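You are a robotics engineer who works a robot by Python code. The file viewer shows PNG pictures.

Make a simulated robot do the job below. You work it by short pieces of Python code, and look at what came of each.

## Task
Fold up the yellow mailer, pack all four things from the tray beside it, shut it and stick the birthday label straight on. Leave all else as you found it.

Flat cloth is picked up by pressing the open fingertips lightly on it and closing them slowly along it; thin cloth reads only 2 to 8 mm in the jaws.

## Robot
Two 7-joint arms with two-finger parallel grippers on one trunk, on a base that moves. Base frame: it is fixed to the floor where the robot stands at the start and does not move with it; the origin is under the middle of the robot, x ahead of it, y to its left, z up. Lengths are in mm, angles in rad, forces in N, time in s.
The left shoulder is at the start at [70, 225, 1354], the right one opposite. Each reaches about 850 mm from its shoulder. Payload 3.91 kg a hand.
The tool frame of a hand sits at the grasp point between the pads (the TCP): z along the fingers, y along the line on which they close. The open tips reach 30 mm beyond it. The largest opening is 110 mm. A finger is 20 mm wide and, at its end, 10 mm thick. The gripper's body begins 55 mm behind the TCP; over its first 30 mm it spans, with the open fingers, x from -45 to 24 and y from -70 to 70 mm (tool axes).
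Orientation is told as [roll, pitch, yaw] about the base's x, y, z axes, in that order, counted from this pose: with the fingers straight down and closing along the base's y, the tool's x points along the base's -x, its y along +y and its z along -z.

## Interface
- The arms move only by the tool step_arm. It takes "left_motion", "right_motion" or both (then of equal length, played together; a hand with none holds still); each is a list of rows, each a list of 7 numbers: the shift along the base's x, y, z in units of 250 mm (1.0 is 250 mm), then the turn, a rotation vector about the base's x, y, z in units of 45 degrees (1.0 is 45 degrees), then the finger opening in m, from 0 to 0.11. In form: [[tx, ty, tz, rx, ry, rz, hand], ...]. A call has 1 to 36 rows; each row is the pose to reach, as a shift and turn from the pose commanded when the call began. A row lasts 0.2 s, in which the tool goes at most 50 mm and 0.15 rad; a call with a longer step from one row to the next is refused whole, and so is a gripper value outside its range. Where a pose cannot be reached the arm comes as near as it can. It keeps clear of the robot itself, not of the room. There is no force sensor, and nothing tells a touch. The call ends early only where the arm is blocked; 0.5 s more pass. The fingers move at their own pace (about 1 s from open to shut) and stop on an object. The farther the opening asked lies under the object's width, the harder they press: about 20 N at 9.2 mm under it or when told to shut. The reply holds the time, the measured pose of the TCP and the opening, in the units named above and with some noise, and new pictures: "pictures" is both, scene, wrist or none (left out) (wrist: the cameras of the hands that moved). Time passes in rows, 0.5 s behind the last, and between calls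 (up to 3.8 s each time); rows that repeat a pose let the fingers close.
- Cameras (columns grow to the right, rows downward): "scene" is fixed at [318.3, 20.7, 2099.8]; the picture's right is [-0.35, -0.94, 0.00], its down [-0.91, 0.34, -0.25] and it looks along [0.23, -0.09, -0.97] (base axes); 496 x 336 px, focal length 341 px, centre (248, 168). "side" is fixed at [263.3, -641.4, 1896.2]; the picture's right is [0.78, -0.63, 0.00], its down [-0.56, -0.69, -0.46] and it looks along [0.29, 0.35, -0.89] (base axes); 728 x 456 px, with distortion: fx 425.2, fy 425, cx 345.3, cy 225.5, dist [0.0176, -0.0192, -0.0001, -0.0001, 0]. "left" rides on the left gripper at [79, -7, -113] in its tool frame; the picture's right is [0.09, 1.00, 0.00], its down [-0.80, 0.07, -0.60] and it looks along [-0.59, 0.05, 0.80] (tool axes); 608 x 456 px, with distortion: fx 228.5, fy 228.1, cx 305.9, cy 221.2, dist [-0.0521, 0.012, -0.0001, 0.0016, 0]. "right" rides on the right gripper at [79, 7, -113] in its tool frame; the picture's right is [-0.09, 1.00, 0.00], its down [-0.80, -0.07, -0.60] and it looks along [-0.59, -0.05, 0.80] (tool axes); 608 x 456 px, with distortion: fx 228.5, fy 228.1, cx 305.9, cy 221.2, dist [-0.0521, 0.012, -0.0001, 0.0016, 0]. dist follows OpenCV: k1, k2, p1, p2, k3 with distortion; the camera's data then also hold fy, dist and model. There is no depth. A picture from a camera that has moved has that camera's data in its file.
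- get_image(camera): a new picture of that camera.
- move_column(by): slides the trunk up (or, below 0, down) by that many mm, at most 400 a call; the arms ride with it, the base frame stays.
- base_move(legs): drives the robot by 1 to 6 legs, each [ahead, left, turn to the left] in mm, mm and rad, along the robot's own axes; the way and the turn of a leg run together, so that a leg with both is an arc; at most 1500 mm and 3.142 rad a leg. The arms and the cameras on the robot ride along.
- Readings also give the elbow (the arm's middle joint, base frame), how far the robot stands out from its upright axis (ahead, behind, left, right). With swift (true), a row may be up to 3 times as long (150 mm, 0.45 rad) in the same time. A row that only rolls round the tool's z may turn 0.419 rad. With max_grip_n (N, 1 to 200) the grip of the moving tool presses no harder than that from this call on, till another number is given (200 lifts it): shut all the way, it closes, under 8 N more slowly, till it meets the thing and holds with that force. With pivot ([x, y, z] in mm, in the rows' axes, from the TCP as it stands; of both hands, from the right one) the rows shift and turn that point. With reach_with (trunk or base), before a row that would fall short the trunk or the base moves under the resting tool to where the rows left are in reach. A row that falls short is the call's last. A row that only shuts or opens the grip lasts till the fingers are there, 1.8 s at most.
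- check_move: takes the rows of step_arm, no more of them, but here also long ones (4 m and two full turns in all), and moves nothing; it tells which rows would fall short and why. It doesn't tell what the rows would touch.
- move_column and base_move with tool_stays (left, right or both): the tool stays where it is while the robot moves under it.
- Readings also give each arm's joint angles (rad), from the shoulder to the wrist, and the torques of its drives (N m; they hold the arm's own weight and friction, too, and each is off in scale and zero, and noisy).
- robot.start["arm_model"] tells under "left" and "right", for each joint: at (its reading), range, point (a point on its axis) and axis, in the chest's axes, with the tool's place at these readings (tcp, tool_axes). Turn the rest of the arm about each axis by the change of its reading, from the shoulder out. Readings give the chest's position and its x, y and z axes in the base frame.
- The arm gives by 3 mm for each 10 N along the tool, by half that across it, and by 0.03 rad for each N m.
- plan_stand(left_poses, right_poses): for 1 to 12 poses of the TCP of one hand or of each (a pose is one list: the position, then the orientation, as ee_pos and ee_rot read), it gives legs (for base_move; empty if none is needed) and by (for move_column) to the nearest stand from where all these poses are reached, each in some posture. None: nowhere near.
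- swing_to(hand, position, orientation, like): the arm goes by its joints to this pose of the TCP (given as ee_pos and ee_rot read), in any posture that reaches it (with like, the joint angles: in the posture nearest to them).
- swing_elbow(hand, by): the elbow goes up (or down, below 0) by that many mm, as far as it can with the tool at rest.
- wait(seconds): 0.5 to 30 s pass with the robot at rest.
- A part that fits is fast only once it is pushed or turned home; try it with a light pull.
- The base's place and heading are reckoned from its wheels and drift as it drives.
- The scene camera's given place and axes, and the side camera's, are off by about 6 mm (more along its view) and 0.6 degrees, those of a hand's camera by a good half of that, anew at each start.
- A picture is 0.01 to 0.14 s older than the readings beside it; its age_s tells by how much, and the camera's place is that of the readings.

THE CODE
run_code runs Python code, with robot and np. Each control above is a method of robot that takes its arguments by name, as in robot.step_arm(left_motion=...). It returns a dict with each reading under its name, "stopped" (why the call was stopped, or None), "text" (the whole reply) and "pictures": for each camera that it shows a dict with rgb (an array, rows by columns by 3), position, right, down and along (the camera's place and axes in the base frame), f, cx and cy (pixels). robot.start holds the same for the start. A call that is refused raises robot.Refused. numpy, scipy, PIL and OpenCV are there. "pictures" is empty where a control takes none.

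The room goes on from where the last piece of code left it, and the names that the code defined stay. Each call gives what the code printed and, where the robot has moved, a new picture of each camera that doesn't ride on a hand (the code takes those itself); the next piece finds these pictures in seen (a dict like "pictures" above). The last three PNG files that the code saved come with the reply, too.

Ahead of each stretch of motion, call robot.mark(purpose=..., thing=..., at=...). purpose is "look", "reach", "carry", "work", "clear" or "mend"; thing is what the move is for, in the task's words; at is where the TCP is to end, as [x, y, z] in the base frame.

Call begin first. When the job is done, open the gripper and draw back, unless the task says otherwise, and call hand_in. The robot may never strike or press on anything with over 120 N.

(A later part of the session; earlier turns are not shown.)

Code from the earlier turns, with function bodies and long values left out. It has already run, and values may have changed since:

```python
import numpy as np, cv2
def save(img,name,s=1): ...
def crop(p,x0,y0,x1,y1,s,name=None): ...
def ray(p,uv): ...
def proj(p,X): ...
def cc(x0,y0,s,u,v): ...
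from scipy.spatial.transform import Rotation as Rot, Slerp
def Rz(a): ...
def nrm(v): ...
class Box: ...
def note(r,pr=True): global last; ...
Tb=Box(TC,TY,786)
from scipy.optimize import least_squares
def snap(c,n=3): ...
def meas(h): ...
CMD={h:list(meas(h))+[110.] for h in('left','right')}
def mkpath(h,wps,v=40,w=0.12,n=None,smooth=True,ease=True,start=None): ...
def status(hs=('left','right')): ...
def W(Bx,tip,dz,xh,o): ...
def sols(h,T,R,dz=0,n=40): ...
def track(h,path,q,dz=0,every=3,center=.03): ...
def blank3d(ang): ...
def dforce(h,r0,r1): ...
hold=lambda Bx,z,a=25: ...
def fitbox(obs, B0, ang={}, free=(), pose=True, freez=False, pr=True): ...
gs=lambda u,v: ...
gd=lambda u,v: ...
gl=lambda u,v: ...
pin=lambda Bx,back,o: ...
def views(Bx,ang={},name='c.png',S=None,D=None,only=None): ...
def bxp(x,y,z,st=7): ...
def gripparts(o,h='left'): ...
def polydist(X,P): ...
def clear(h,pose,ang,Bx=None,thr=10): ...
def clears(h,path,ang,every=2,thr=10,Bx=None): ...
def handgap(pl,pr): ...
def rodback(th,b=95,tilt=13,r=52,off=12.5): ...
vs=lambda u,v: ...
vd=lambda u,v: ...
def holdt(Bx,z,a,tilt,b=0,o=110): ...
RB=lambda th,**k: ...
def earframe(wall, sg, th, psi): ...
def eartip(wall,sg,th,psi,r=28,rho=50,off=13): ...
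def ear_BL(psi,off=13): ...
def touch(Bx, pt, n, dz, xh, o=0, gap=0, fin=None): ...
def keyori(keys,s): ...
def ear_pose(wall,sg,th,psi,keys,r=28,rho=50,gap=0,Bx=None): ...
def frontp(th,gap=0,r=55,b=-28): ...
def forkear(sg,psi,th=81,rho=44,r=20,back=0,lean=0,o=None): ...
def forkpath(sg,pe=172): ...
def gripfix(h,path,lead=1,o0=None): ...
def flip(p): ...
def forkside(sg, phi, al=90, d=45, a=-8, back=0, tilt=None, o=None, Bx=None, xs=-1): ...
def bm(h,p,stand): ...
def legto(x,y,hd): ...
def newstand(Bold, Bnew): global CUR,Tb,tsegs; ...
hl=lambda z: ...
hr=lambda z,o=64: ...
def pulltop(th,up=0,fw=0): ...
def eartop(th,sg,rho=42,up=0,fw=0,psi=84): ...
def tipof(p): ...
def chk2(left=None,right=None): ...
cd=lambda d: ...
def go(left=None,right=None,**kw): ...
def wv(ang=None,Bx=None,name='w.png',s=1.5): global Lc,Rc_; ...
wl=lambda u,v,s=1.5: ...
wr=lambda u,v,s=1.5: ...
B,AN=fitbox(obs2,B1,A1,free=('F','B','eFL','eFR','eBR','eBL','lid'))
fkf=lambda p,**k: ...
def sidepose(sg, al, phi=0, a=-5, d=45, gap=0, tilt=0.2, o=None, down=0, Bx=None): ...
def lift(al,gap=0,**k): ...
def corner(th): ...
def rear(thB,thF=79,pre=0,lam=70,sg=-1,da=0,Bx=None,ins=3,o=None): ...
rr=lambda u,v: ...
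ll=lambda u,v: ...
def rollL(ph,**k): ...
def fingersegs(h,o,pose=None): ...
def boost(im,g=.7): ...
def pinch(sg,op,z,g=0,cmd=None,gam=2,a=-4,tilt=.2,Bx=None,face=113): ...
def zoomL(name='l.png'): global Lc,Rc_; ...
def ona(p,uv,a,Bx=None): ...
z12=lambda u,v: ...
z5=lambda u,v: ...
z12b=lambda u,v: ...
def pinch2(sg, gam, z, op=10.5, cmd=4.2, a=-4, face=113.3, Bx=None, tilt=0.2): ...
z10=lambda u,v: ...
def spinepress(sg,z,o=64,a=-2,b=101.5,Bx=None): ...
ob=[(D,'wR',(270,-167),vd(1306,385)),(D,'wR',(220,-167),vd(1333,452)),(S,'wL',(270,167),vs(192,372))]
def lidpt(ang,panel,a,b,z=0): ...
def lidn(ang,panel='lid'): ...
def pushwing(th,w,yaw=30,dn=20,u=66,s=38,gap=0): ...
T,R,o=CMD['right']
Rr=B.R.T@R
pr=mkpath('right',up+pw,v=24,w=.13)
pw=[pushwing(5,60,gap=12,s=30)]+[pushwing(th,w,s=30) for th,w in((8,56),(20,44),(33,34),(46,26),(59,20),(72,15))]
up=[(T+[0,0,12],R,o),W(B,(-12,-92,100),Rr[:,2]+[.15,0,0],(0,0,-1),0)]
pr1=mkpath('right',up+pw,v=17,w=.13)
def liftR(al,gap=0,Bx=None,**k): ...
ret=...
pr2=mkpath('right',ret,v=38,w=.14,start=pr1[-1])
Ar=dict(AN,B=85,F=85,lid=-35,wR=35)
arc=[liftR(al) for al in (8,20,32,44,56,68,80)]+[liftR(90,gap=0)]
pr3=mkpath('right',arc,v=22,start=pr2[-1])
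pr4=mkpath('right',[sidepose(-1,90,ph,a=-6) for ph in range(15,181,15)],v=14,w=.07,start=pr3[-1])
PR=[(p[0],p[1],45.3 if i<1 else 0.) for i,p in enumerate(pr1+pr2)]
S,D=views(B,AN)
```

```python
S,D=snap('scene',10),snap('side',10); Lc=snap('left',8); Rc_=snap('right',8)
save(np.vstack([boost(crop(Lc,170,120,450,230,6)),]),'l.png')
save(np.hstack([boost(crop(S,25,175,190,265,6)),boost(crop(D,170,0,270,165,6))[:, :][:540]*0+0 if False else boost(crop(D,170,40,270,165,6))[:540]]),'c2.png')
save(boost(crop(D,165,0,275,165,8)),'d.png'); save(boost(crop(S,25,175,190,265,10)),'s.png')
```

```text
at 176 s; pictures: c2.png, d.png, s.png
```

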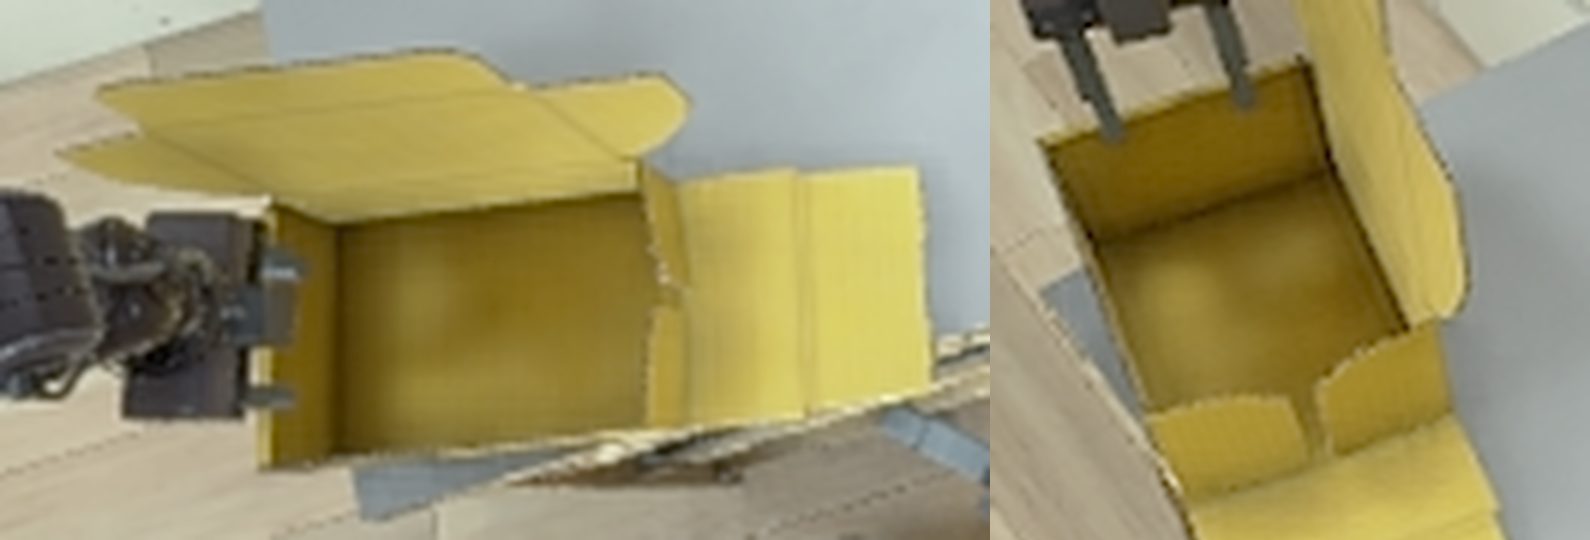

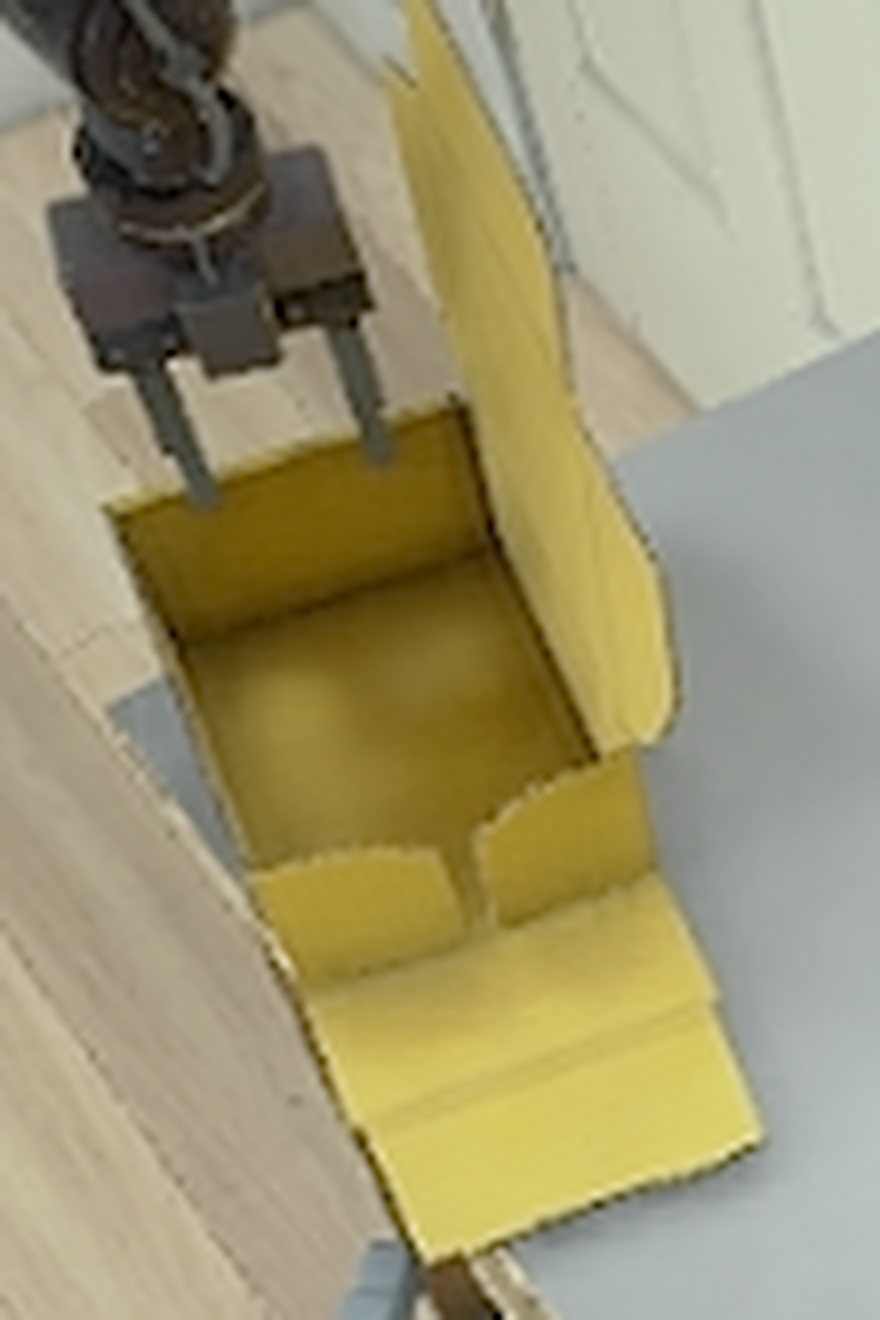

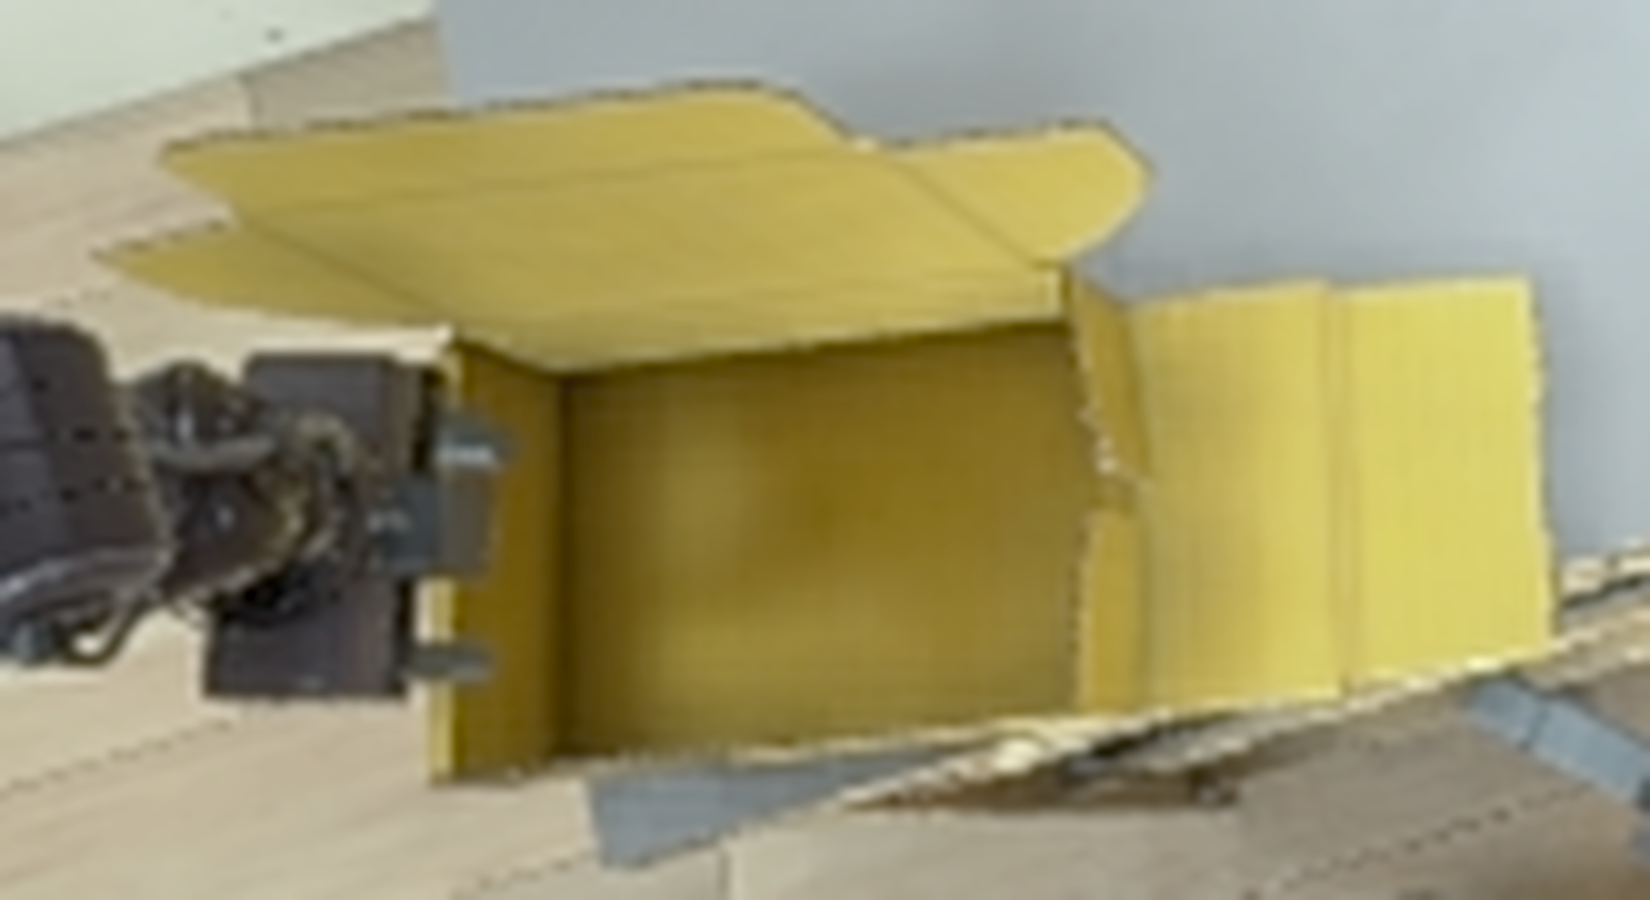

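```python
def box6(x): 
    b=Box(x[:2],x[2]/200,x[3]); b.R=b.R@Rot.from_rotvec([x[4]/200,x[5]/200,0]).as_matrix(); return b
def fit6(obs,B0,ang,free=()):
    x0=np.r_[B0.c[:2],B0.yaw*200,B0.c[2],0,0,[ang.get(k,0) for k in free]]
    def mk(x): a=dict(ang); a.update(zip(free,x[6:])); return box6(x),a
    def res(x):
        Bx,a=mk(x); blank3d(a); FR=blank3d.FR; r=[]
        for p,pan,ab,uv in obs:
            ab=np.array(ab,float); pt=lambda v:Bx.w((FR[pan]@np.r_[v[0],v[1],v[2] if len(v)>2 else 0,1])[:3])
            if ab.ndim==1: r+=list(proj(p,pt(ab))-uv)
            else: n=nrm(np.cross(pt(ab[0])-p['position'],pt(ab[1])-p['position'])); r+=[ray(p,uv)@n*p['f'],0]
        return np.r_[r,(x-x0)*2e-3]
    so=least_squares(res,x0,loss='soft_l1'); Bx,a=mk(so.x); r=res(so.x)[:2*len(obs)].reshape(-1,2)
    print('c',Bx.c,'yaw %.2f'%np.degrees(Bx.yaw),'tilt a,b',np.degrees(so.x[4:6]/200),{k:round(float(a[k]),1) for k in free},'res',np.abs(r).max(1).round(1)); return Bx,a
d8=lambda u,v:cc(165,0,8,u,v); s10=lambda u,v:cc(25,175,10,u,v)
ob=[(D,'iR',(71,-263.3),d8(765,1135)),(D,'iR',(-71,-263.3),d8(425,1265)),(D,'oR',(77.5,-185.5),d8(720,1000)),(D,'oR',(77.5,-112),d8(660,875)),(D,'oR',(-77.5,-112),d8(305,995)),(D,'B',(149.3,-109),d8(638,745)),(D,'F',(-148.5,-109),d8(250,875)),(D,'oL',(-77.5,185.5,-2),d8(103,507)),(D,'oL',(77.5,185.5,-2),d8(455,395)),(D,'wL',(270,167),d8(388,60)),
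(S,'iR',(71,-263.3),s10(1528,275)),(S,'iR',(-71,-263.3),s10(1555,640)),(S,'oR',(77.5,-185.5),s10(1325,282)),(S,'oR',(77.5,-112),s10(1130,303)),(S,'oL',(-77.5,185.5,-2),s10(430,782)),(S,'wL',(270,167),s10(95,258)),(S,'wR',(270,-167),s10(1105,122)),(S,'lid',(298,-102.5),s10(880,150)),
(Lc,'oL',(-77.5,185.5,-2),wl(277,262)),(Lc,'oL',(-77.5,112,-2),wl(337,213)),(Lc,'oL',(77.5,112,-2),wl(583,216)),(Lc,'oL',(77.5,185.5,-2),wl(633,263)),
(Rc_,'iR',(-71,-263.3),wr(1436,365)),(Rc_,'wR',(270,-167),wr(1592,301)),(Rc_,'wR',(220,-167),wr(1540,302)),(Rc_,'B',(149.3,-109),wr(1477,257)),(Rc_,'lid',(298,-102.5),wr(1597,245)),(Rc_,'oR',((-77.5,-112),(-77.5,-185)),wr(1407,150))]
B6,A6=fit6(ob,B,dict(AN,lid=0,wR=0),free=('F','B','lid','wR','oR'))
print('heights of base corners over table',[(p,round(B6.w(p+(-2.2,))[2]-800.5,1)) for p in((-76,112),(76,112),(76,-112),(-76,-112),(-71,-263),(71,-263))])
print('table corner/edges in box',[B6.l(Tb.w(p)).round() for p in[(0,0,0),(100,0,0),(0,-200,0),(0,-300,0),(0,-380,0)]])
for h in CMD: T,R=meas(h); print(h,B6.l(T+30*R[:,2]))
views(B6,A6,S=S,D=D); wv(A6,B6)
```

```text
c [580.2 462.8 803.2] yaw -14.47 tilt a,b [-1.4 -1.4] {'F': 89.6, 'B': 82.9, 'lid': -0.1, 'wR': -11.0, 'oR': -0.3} res [1.2 1.1 0.7 1.  1.5 0.8 0.3 1.3 0.5 0.7 1.2 1.  1.  1.3 2.  0.2 1.1 0.7 2.6 3.1 0.5 3.1 4.8 2.  4.9 1.8 5.5 0.4]
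heights of base corners over table [((-76, 112), np.float64(-4.1)), ((76, 112), np.float64(-0.3)), ((76, -112), np.float64(5.0)), ((-76, -112), np.float64(1.3)), ((-71, -263), np.float64(5.0)), ((71, -263), np.float64(8.5))]
table corner/edges in box [array([-112.,   92.,    2.]), array([-13., 112.,   0.]), array([ -73., -104.,   -3.]), array([ -53., -202.,   -6.]), array([ -37., -280.,   -8.])]
left [-0.6 98.  73.8]
right [ -80.9 -229.3  -28.7]
at 176 s; pictures: c.png, w.png
```

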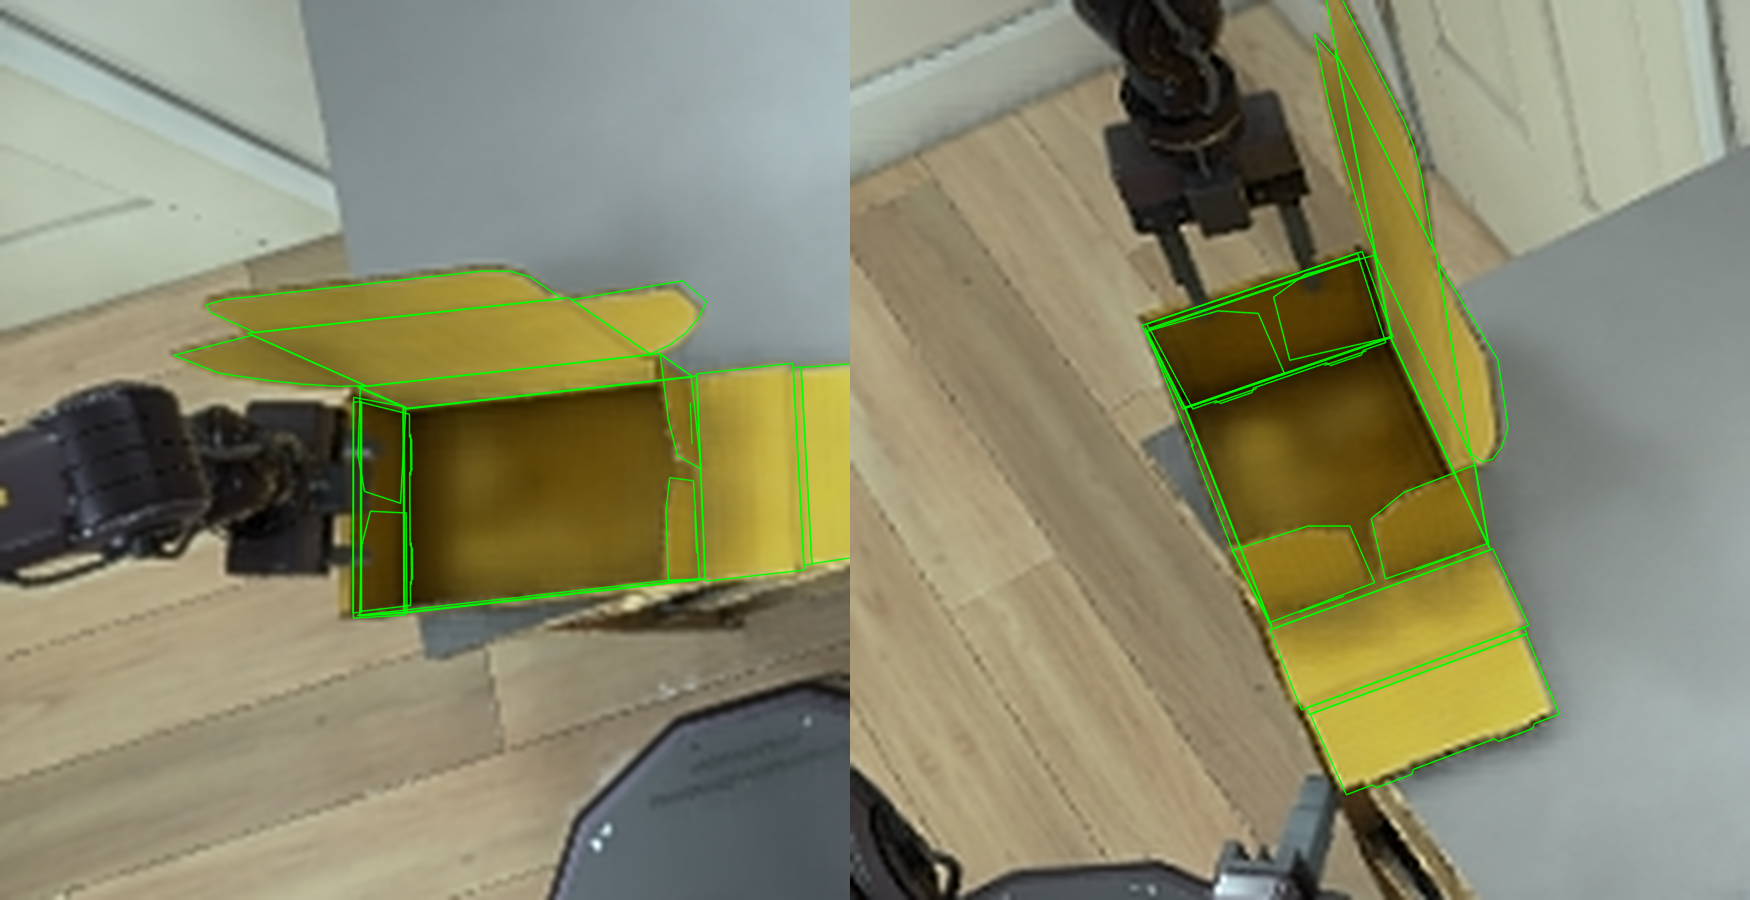

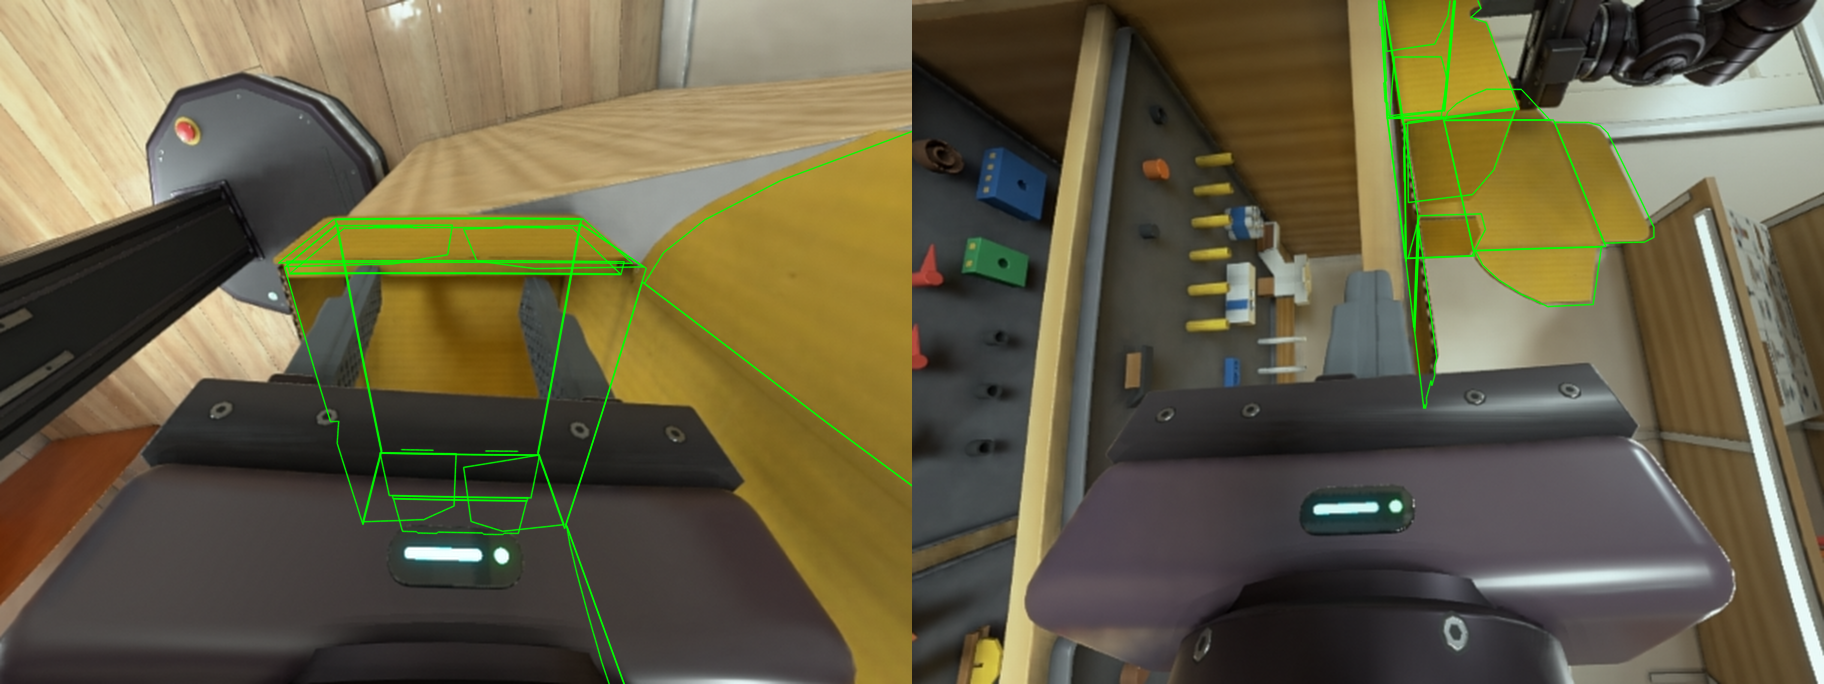

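```python
Bp=Box(B6.c[:2],B6.yaw,802.8); AN.update(F=89,B=83,lid=0,wR=-11,oR=0)
def holdL(z,o,Bx,a=4): return W(Bx,(a,110.5,z),(.18,0,-1),(-1,0,0),o)
wl_=[W(Bp,(-1,100,88),(0,.03,-1),(-.1,1,0),56),W(Bp,(0,106,97),(.08,.02,-1),(-.7,.7,0),42),holdL(88,32,Bp,a=0),holdL(62,32,Bp,a=2),holdL(40,32,Bp)]
pl=mkpath('left',wl_,v=22,w=.14)
clears('left',pl,AN,every=1,thr=8,Bx=Bp)
piv=Bp.w((4,109,0)); dy=np.radians(-6.5)
Bn=Box((piv+Rz(dy)@(Bp.c-piv))[:2],Bp.yaw+dy,802.8)
PL=gripfix('left',pl)+[holdL(40,0,Bp)]*1
turn=mkpath('left',[holdL(40,0,Bn)],n=5,start=PL[-1])
print([Bn.l(Tb.w(p)).round() for p in[(0,0,0),(100,0,0),(0,-200,0),(0,-300,0),(0,-380,0)]],Bn.l(meas('right')[0]+30*meas('right')[1][:,2]))
t=chk2(left=PL+turn); print(t)
if t.startswith('every'):
    robot.mark(purpose='mend',thing='yellow mailer: hold it by its left wall and turn it back',at=[float(x) for x in turn[-1][0]])
    go(left=PL+[PL[-1]]+turn); B=Bn
    S,D=views(B,AN); wv(AN)
```

```text
[array([-109.,   79.,   -2.]), array([-14., 110.,  -2.]), array([ -48., -111.,   -2.]), array([ -17., -206.,   -2.]), array([   7., -282.,   -2.])] [ -41.3 -237.3  -24.8]
every row is in reach
t 182.3 chest z 1300.4
left tip(B) [  7.4 109.4  37. ] err [ 2.3  0.2 -3. ] rot err 0.006 open 9.1 q [1.45, 0.422, -2.002, 1.726, -1.012, -0.33, 2.546] tau [22.24, -0.22, 6.84, 1.31, 0.21, -0.35, 0.07] elbow [-157.3  343.5  457.9]
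at 182 s; pictures: scene, side, c.png, w.png
```

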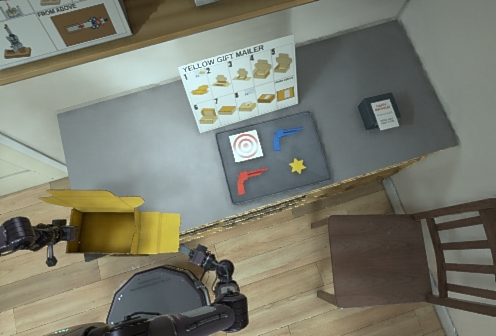

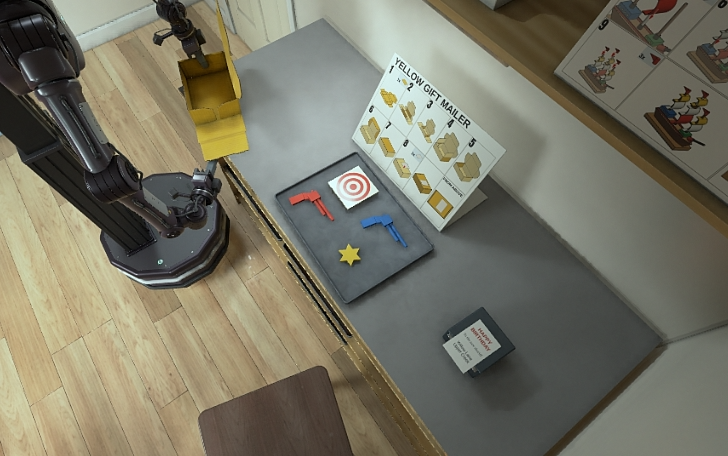

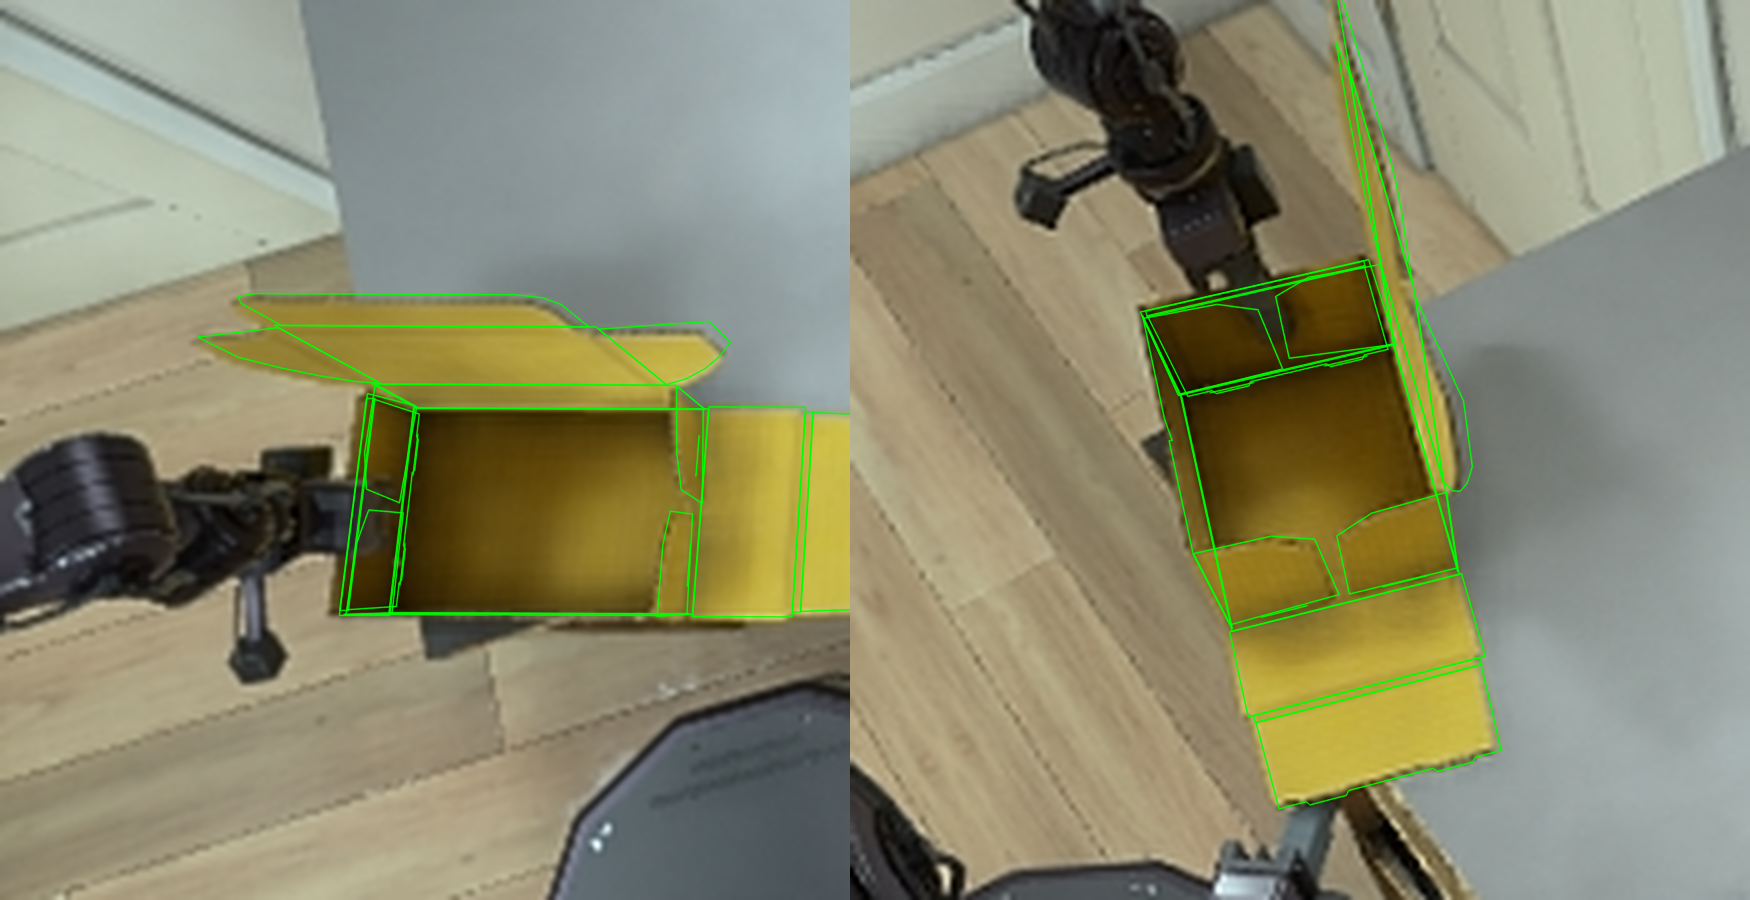

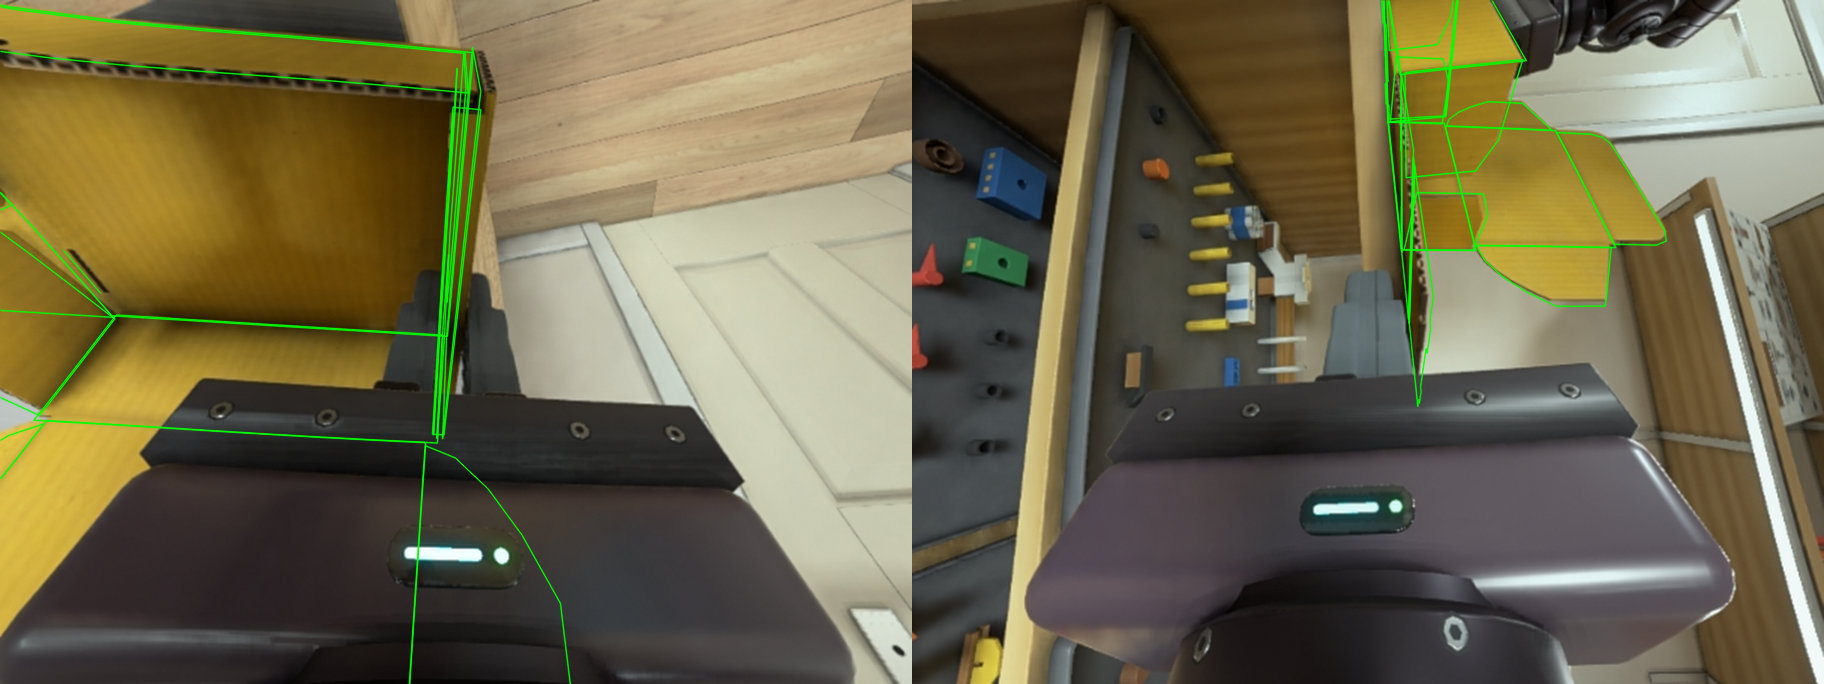

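```python
S,D=snap('scene',10),snap('side',10)
save(boost(crop(D,165,0,275,165,8)),'d.png'); save(boost(crop(S,25,175,190,265,10)),'s.png')
for tl in (0.05,.2,.35):
    print('tilt',tl); sols('right',*pinch2(-1,-4.5,4,tilt=tl)[:2],n=25)
```

```text
tilt 0.05
   [-0.1, -0.18, 0.08, 1.79, -1.34, -1.83, 1.51] marg 0.12 elbow [-299.  -221.6  202. ] w5 [ -18.  -169.6  209.3]
   [-0.19, 0.08, -0.22, 1.9, -0.43, -1.7, 0.94] marg 0.31 elbow [-305.4 -299.3  200.7] w5 [ -58.1 -156.9  215.9]
   [-0.19, 0.14, -0.3, 1.91, -0.16, -1.69, 0.77] marg 0.31 elbow [-301.  -313.2  202. ] w5 [ -67.7 -148.7  215.4]
   [-0.15, 0.22, -0.46, 1.91, 0.31, -1.7, 0.47] marg 0.31 elbow [-284.1 -331.2  204.3] w5 [ -80.9 -130.4  213.1]
   [1.72, 0.28, -2.53, 1.88, -0.73, -0.13, -2.95] marg 0.03 elbow [  25.  -256.8  525.7] w5 [ -8.9 -88.1 297.4]
   [-0.04, 0.3, -0.66, 1.86, 0.86, -1.74, 0.11] marg 0.27 elbow [-249.  -341.3  207.6] w5 [ -87.8 -105.3  207.9]
   [0.16, 0.38, -0.92, 1.77, 1.42, -1.86, -0.22] marg 0.05 elbow [-191.9 -345.9  219.5] w5 [-84.1 -82.2 197.2]
   [0.92, 0.66, -1.46, 1.77, -1.43, -0.62, 2.91] marg 0.03 elbow [ -34.9 -373.1  349.4] w5 [  24.3 -100.6  286.8]
tilt 0.2
   [-0.12, 0.12, -0.19, 1.86, -1.32, -1.64, 1.8] marg 0.14 elbow [-279.9 -304.   199.6] w5 [ -29.1 -169.   223.4]
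   [-0.18, 0.24, -0.31, 1.94, -0.76, -1.58, 1.39] marg 0.42 elbow [-288.6 -341.   206.7] w5 [ -60.  -170.1  221.3]
   [1.69, 0.26, -2.51, 1.94, -0.8, -0.35, -2.87] marg 0.05 elbow [  25.4 -249.8  516.3] w5 [-36.7 -83.5 292.3]
   [-0.2, 0.29, -0.39, 1.97, -0.4, -1.57, 1.13] marg 0.44 elbow [-290.  -356.1  211. ] w5 [ -78.1 -164.5  218.2]
   [-0.19, 0.35, -0.52, 1.98, 0.08, -1.57, 0.79] marg 0.44 elbow [-283.3 -368.4  214.8] w5 [ -98.9 -150.1  213.2]
   [-0.15, 0.37, -0.62, 1.97, 0.42, -1.57, 0.54] marg 0.43 elbow [-272.6 -370.9  215.5] w5 [-110.  -135.9  209.5]
   [-0.09, 0.39, -0.73, 1.94, 0.8, -1.59, 0.27] marg 0.42 elbow [-255.8 -367.7  215. ] w5 [-117.7 -117.7  205.5]
   [0.06, 0.39, -0.91, 1.86, 1.35, -1.64, -0.13] marg 0.12 elbow [-219.3 -355.4  215.7] w5 [-118.8  -88.4  198.8]
   [0.85, 0.67, -1.44, 1.84, -1.43, -0.83, 2.96] marg 0.04 elbow [ -46.3 -378.4  335.9] w5 [  -3.4 -101.4  280. ]
tilt 0.35
   [-0.31, -0.24, -0.42, 1.9, 1.37, -0.98, -0.83] marg 0.10 elbow [-363.6 -213.3  216.3] w5 [-130.2  -49.3  233.2]
   [-0.01, 0.41, -0.96, 1.91, 1.33, -1.45, -0.06] marg 0.14 elbow [-235.6 -365.6  216.3] w5 [-149.7  -93.8  195. ]
   [1.42, 0.46, -2.21, 1.95, -1.09, -0.69, -2.95] marg 0.05 elbow [  19.4 -305.1  444.7] w5 [-51.3 -82.3 280.3]
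   [0.01, 0.49, -0.57, 1.94, -1.11, -1.46, 2.04] marg 0.36 elbow [-219.  -389.8  228.8] w5 [ -47.1 -161.6  235.2]
   [-0.07, 0.54, -0.85, 2.0, 0.61, -1.47, 0.61] marg 0.52 elbow [-240.9 -404.9  232.4] w5 [-136.7 -140.6  201.6]
   [-0.11, 0.56, -0.68, 2.02, -0.12, -1.47, 1.2] marg 0.49 elbow [-245.6 -413.9  236.7] w5 [-104.4 -166.4  214.9]
at 182 s; pictures: d.png, s.png
```

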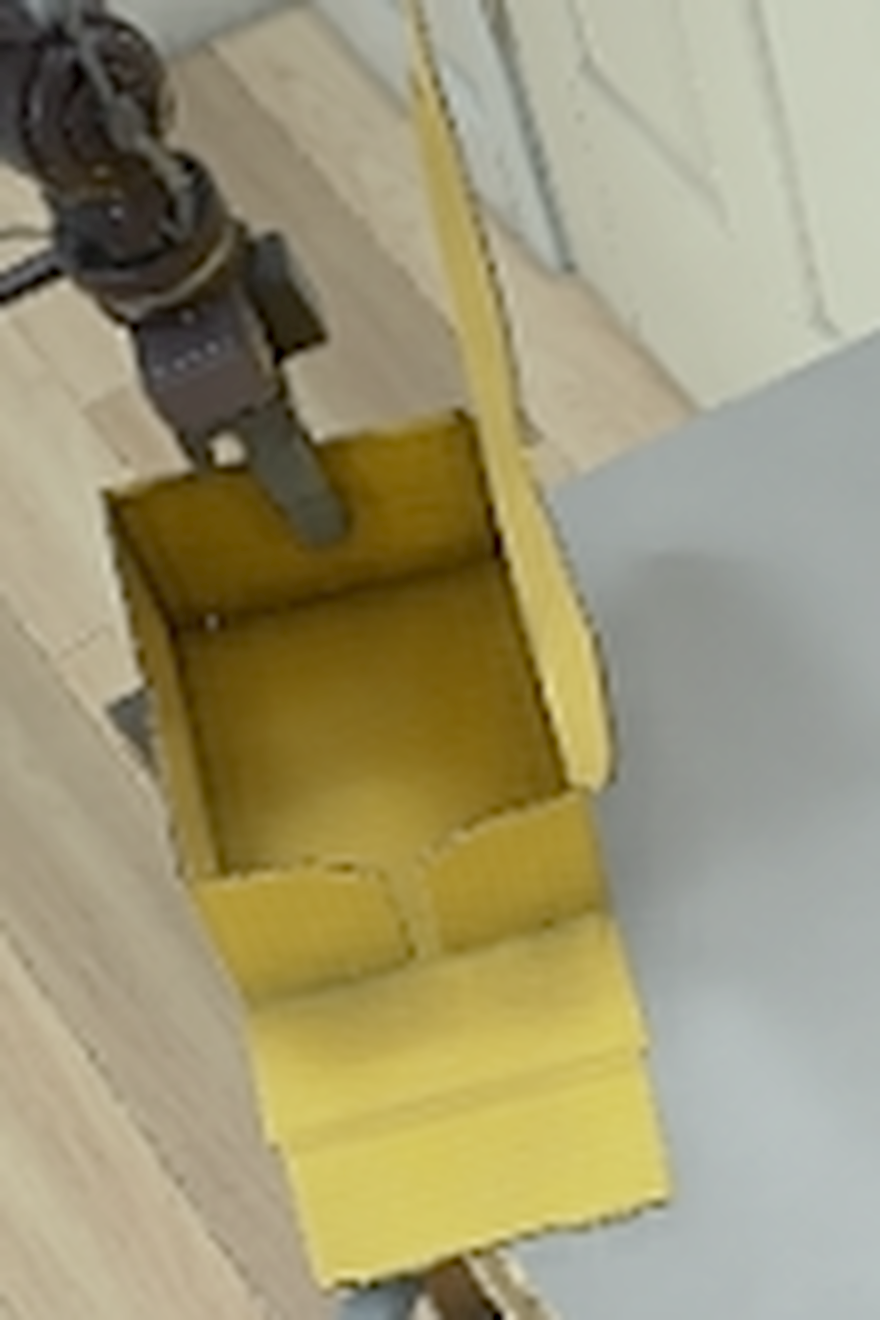

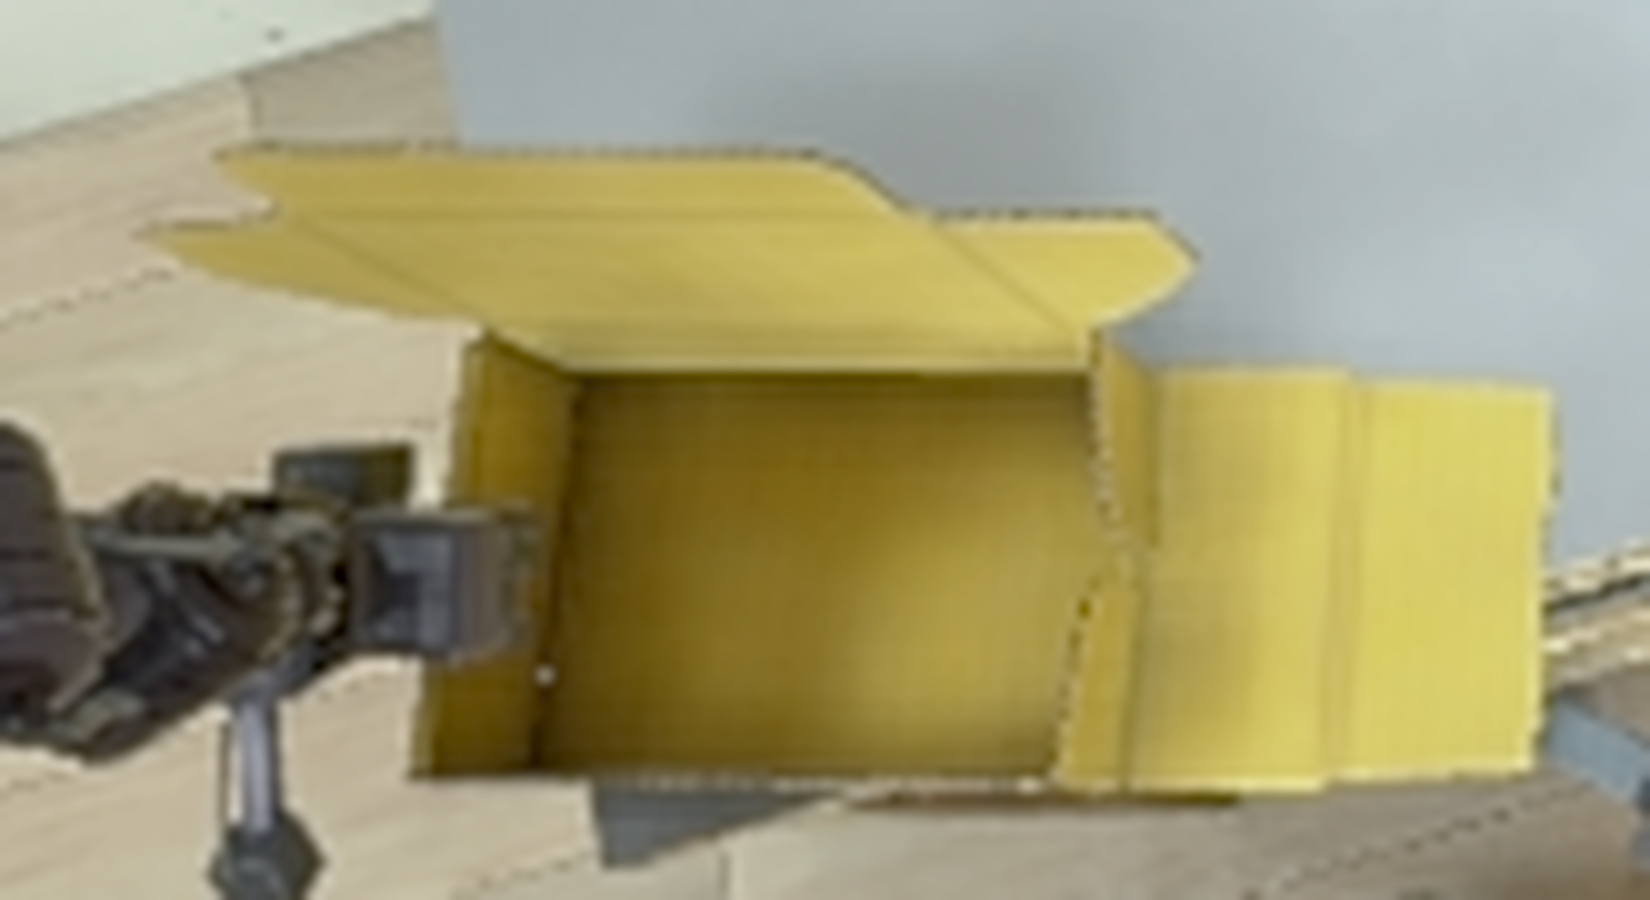

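```python
ob=[(D,'iR',(71,-263.3),d8(673,1198)),(D,'iR',(-71,-263.3),d8(322,1287)),(D,'oR',(77.5,-185.5),d8(648,1045)),(D,'oR',(-77.5,-185.5),d8(272,1143)),(D,'oR',(77.5,-112),d8(612,915)),(D,'oR',(-77.5,-112),d8(248,1012)),(D,'B',(149.3,-109),d8(588,795)),(D,'F',(-148.5,-109),d8(190,885)),(D,'oL',(-77.5,185.5,-2),d8(102,490)),(D,'oL',(77.5,185.5,-2),d8(468,410)),
(S,'iR',(71,-263.3),s10(1552,387)),(S,'iR',(-71,-263.3),s10(1535,770)),(S,'oR',(77.5,-185.5),s10(1348,373)),(S,'oR',(-77.5,-185.5),s10(1325,793)),(S,'oL',(-77.5,185.5,-2),s10(410,778)),(S,'wL',(270,167),s10(138,237)),(S,'wR',(270,-167),s10(1155,218)),(S,'wR',(220,-167),s10(1200,265)),
(Rc_,'iR',(-71,-263.3),wr(1426,345)),(Rc_,'wR',(270,-167),wr(1605,301)),(Rc_,'B',(149.3,-109),wr(1477,249)),(Lc,'base',(56,-106.3),wl(105,290)),(Lc,'base',(25,-106.3),wl(72,251))]
B6,A6=fit6(ob,B,AN,free=('F','B','lid','wR'))
Bold=B; B,A_=fitbox(ob,B,A6,free=('F','B','lid','wR')); AN.update(A_); print(Bold.l(B.c))
def buildR(tl,Bx):
    def lf(al,gap=0): return sidepose(-1,al,a=np.interp(al,[0,25,70],[-46,-42,-4]),d=np.interp(al,[0,60],[40,45]),gap=gap,tilt=np.interp(al,[0,25,80],[.5,.5,tl]),o=None if al>=90 else np.interp(al,[0,18,45,70,85],[0,0,42,76,96]),Bx=Bx,down=-1.5)
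    a=[lf(al) for al in (6,20,32,44,56,68,80)]+[sidepose(-1,90,ph,a=-4,tilt=tl,Bx=Bx,down=np.interp(ph,[0,40],[-1.5,0])) for ph in (0,15,30,45,60)]
    b=[sidepose(-1,90,ph,a=-3,tilt=tl,Bx=Bx,d=np.interp(ph,[100,150],[45,57])) for ph in (75,90,105,120,135,150)]
    return a,b
Br=Box(B.w((0,2.0,0))[:2],B.yaw,802.8)
for tl in (.1,.2,.3,.4):
    a,b=buildR(tl,Br); pa=mkpath('right',a,v=20,w=.08); pb=mkpath('right',b,v=14,w=.07,start=pa[-1])
    pc=mkpath('right',[pinch(-1,20,15,gam=3,tilt=tl,Bx=Br),pinch2(-1,-4.5,4,tilt=tl,Bx=Br)],v=6,w=.05,start=pb[-1])
    print(tl,len(pa),len(pb),len(pc),chk2(right=pa+pb+pc)[:200])
```

```text
c [568.8 469.1 801.9] yaw -20.54 tilt a,b [0.4 0.3] {'F': 88.7, 'B': 84.8, 'lid': -1.4, 'wR': -5.9} res [ 1.5  1.1  1.2  0.9  0.8  0.3  1.5  0.3  0.5  0.3  0.8  0.8  1.1  1.2  0.9  0.2  1.1  1.1 33.1  1.   2.4  1.   1.4]
c [568.9 469.3 802.8] yaw -20.54 in Tb [  79.7 -106.6    2.3] -17.33 {'B': 84.0, 'eBL': 90.0, 'F': 89.2, 'eFL': 90.0, 'eFR': 91.0, 'eBR': 84.0, 'lid': -1.1, 'wR': -6.7, 'oL': 90.0, 'iL': 180.0, 'sL': 90.0, 'oR': 0.0} res [ 1.3  0.9  1.1  0.8  0.7  0.6  2.1  0.7  0.4  0.5  0.9  0.8  1.1  1.2  0.7  0.5  1.1  1.7 33.6  1.5  1.3  2.2  2.7]
[-0.5  2.2  0. ]
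0.1 19 13 8 every row is in reach
0.2 19 13 8 every row is in reach
0.3 19 13 8 every row is in reach
0.4 19 13 8 every row is in reach
at 182 s; pictures: scene, side
```

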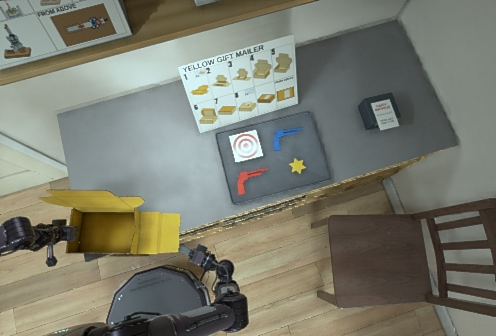

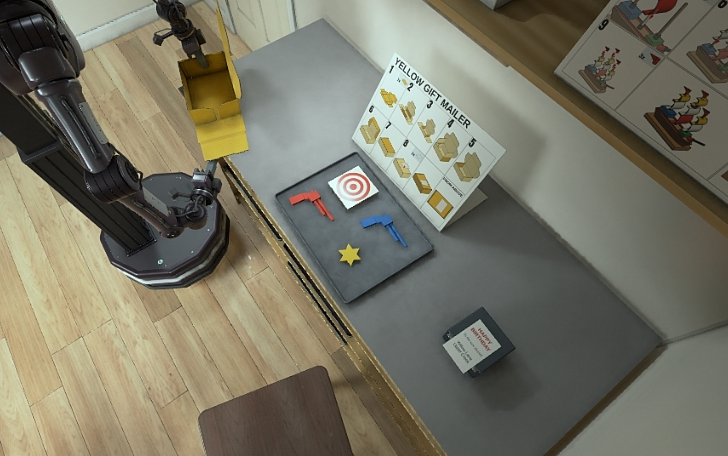

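```python
TL=.28
a,b=buildR(TL,Br); pa=mkpath('right',a,v=20,w=.08)
for i,p in enumerate(pa[:12]):
    c=clear('right',p,{},thr=11); c={k:v for k,v in c.items() if 'TABLE' in k}
    if c: print(i,c)
def gfix(h,path,lead=1,step=6.2,o0=None):
    # opening orders in steps big enough not to go by way of a wider one
    os_=[p[2] for p in path]; os_=os_[lead:]+[os_[-1]]*lead; c=CMD[h][2] if o0 is None else o0; out=[]
    for p,o in zip(path,os_):
        if abs(o-c)>=step and (abs(o-os_[-1])>=step or o==os_[-1]): c=o
        out.append((p[0],p[1],c))
    return out
PR=gfix('right',pa,lead=0); print([round(p[2]) for p in PR])
t=chk2(right=PR); print(t)
if t.startswith('every'):
    robot.mark(purpose='work',thing='yellow mailer: right side wall',at=[float(x) for x in PR[-1][0]])
    go(right=PR); status(('left',))
    AN.update(oR=90,iR=60,eBR=90,eFR=90)
    S,D=views(B,AN); wv(AN)
```

```text
[0, 0, 0, 8, 26, 41, 54, 66, 78, 78, 96, 96, 96, 96, 96, 96, 96, 96, 85]
every row is in reach
t 186.6 chest z 1303.0
right tip(B) [ -2.9 -95.5  66.4] err [ 1.  -3.4  0.7] rot err 0.006 open 85.7 q [0.461, 1.304, -1.518, 2.014, 0.185, 0.127, 2.171] tau [6.21, 6.56, 3.89, 5.45, 0.64, 0.22, 0.12] elbow [-152.8 -529.6  412.7]
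t 186.6 chest z 1303.0
left tip(B) [  7.3 109.5  36.1] err [ 2.   1.1 -3.9] rot err 0.007 open 9.1 q [1.445, 0.419, -2.005, 1.724, -1.011, -0.339, 2.546] tau [21.74, -1.11, 7.45, 1.61, 0.64, 0.0, -0.06] elbow [-161.5  343.1  457.4]
at 187 s; pictures: scene, side, c.png, w.png
```

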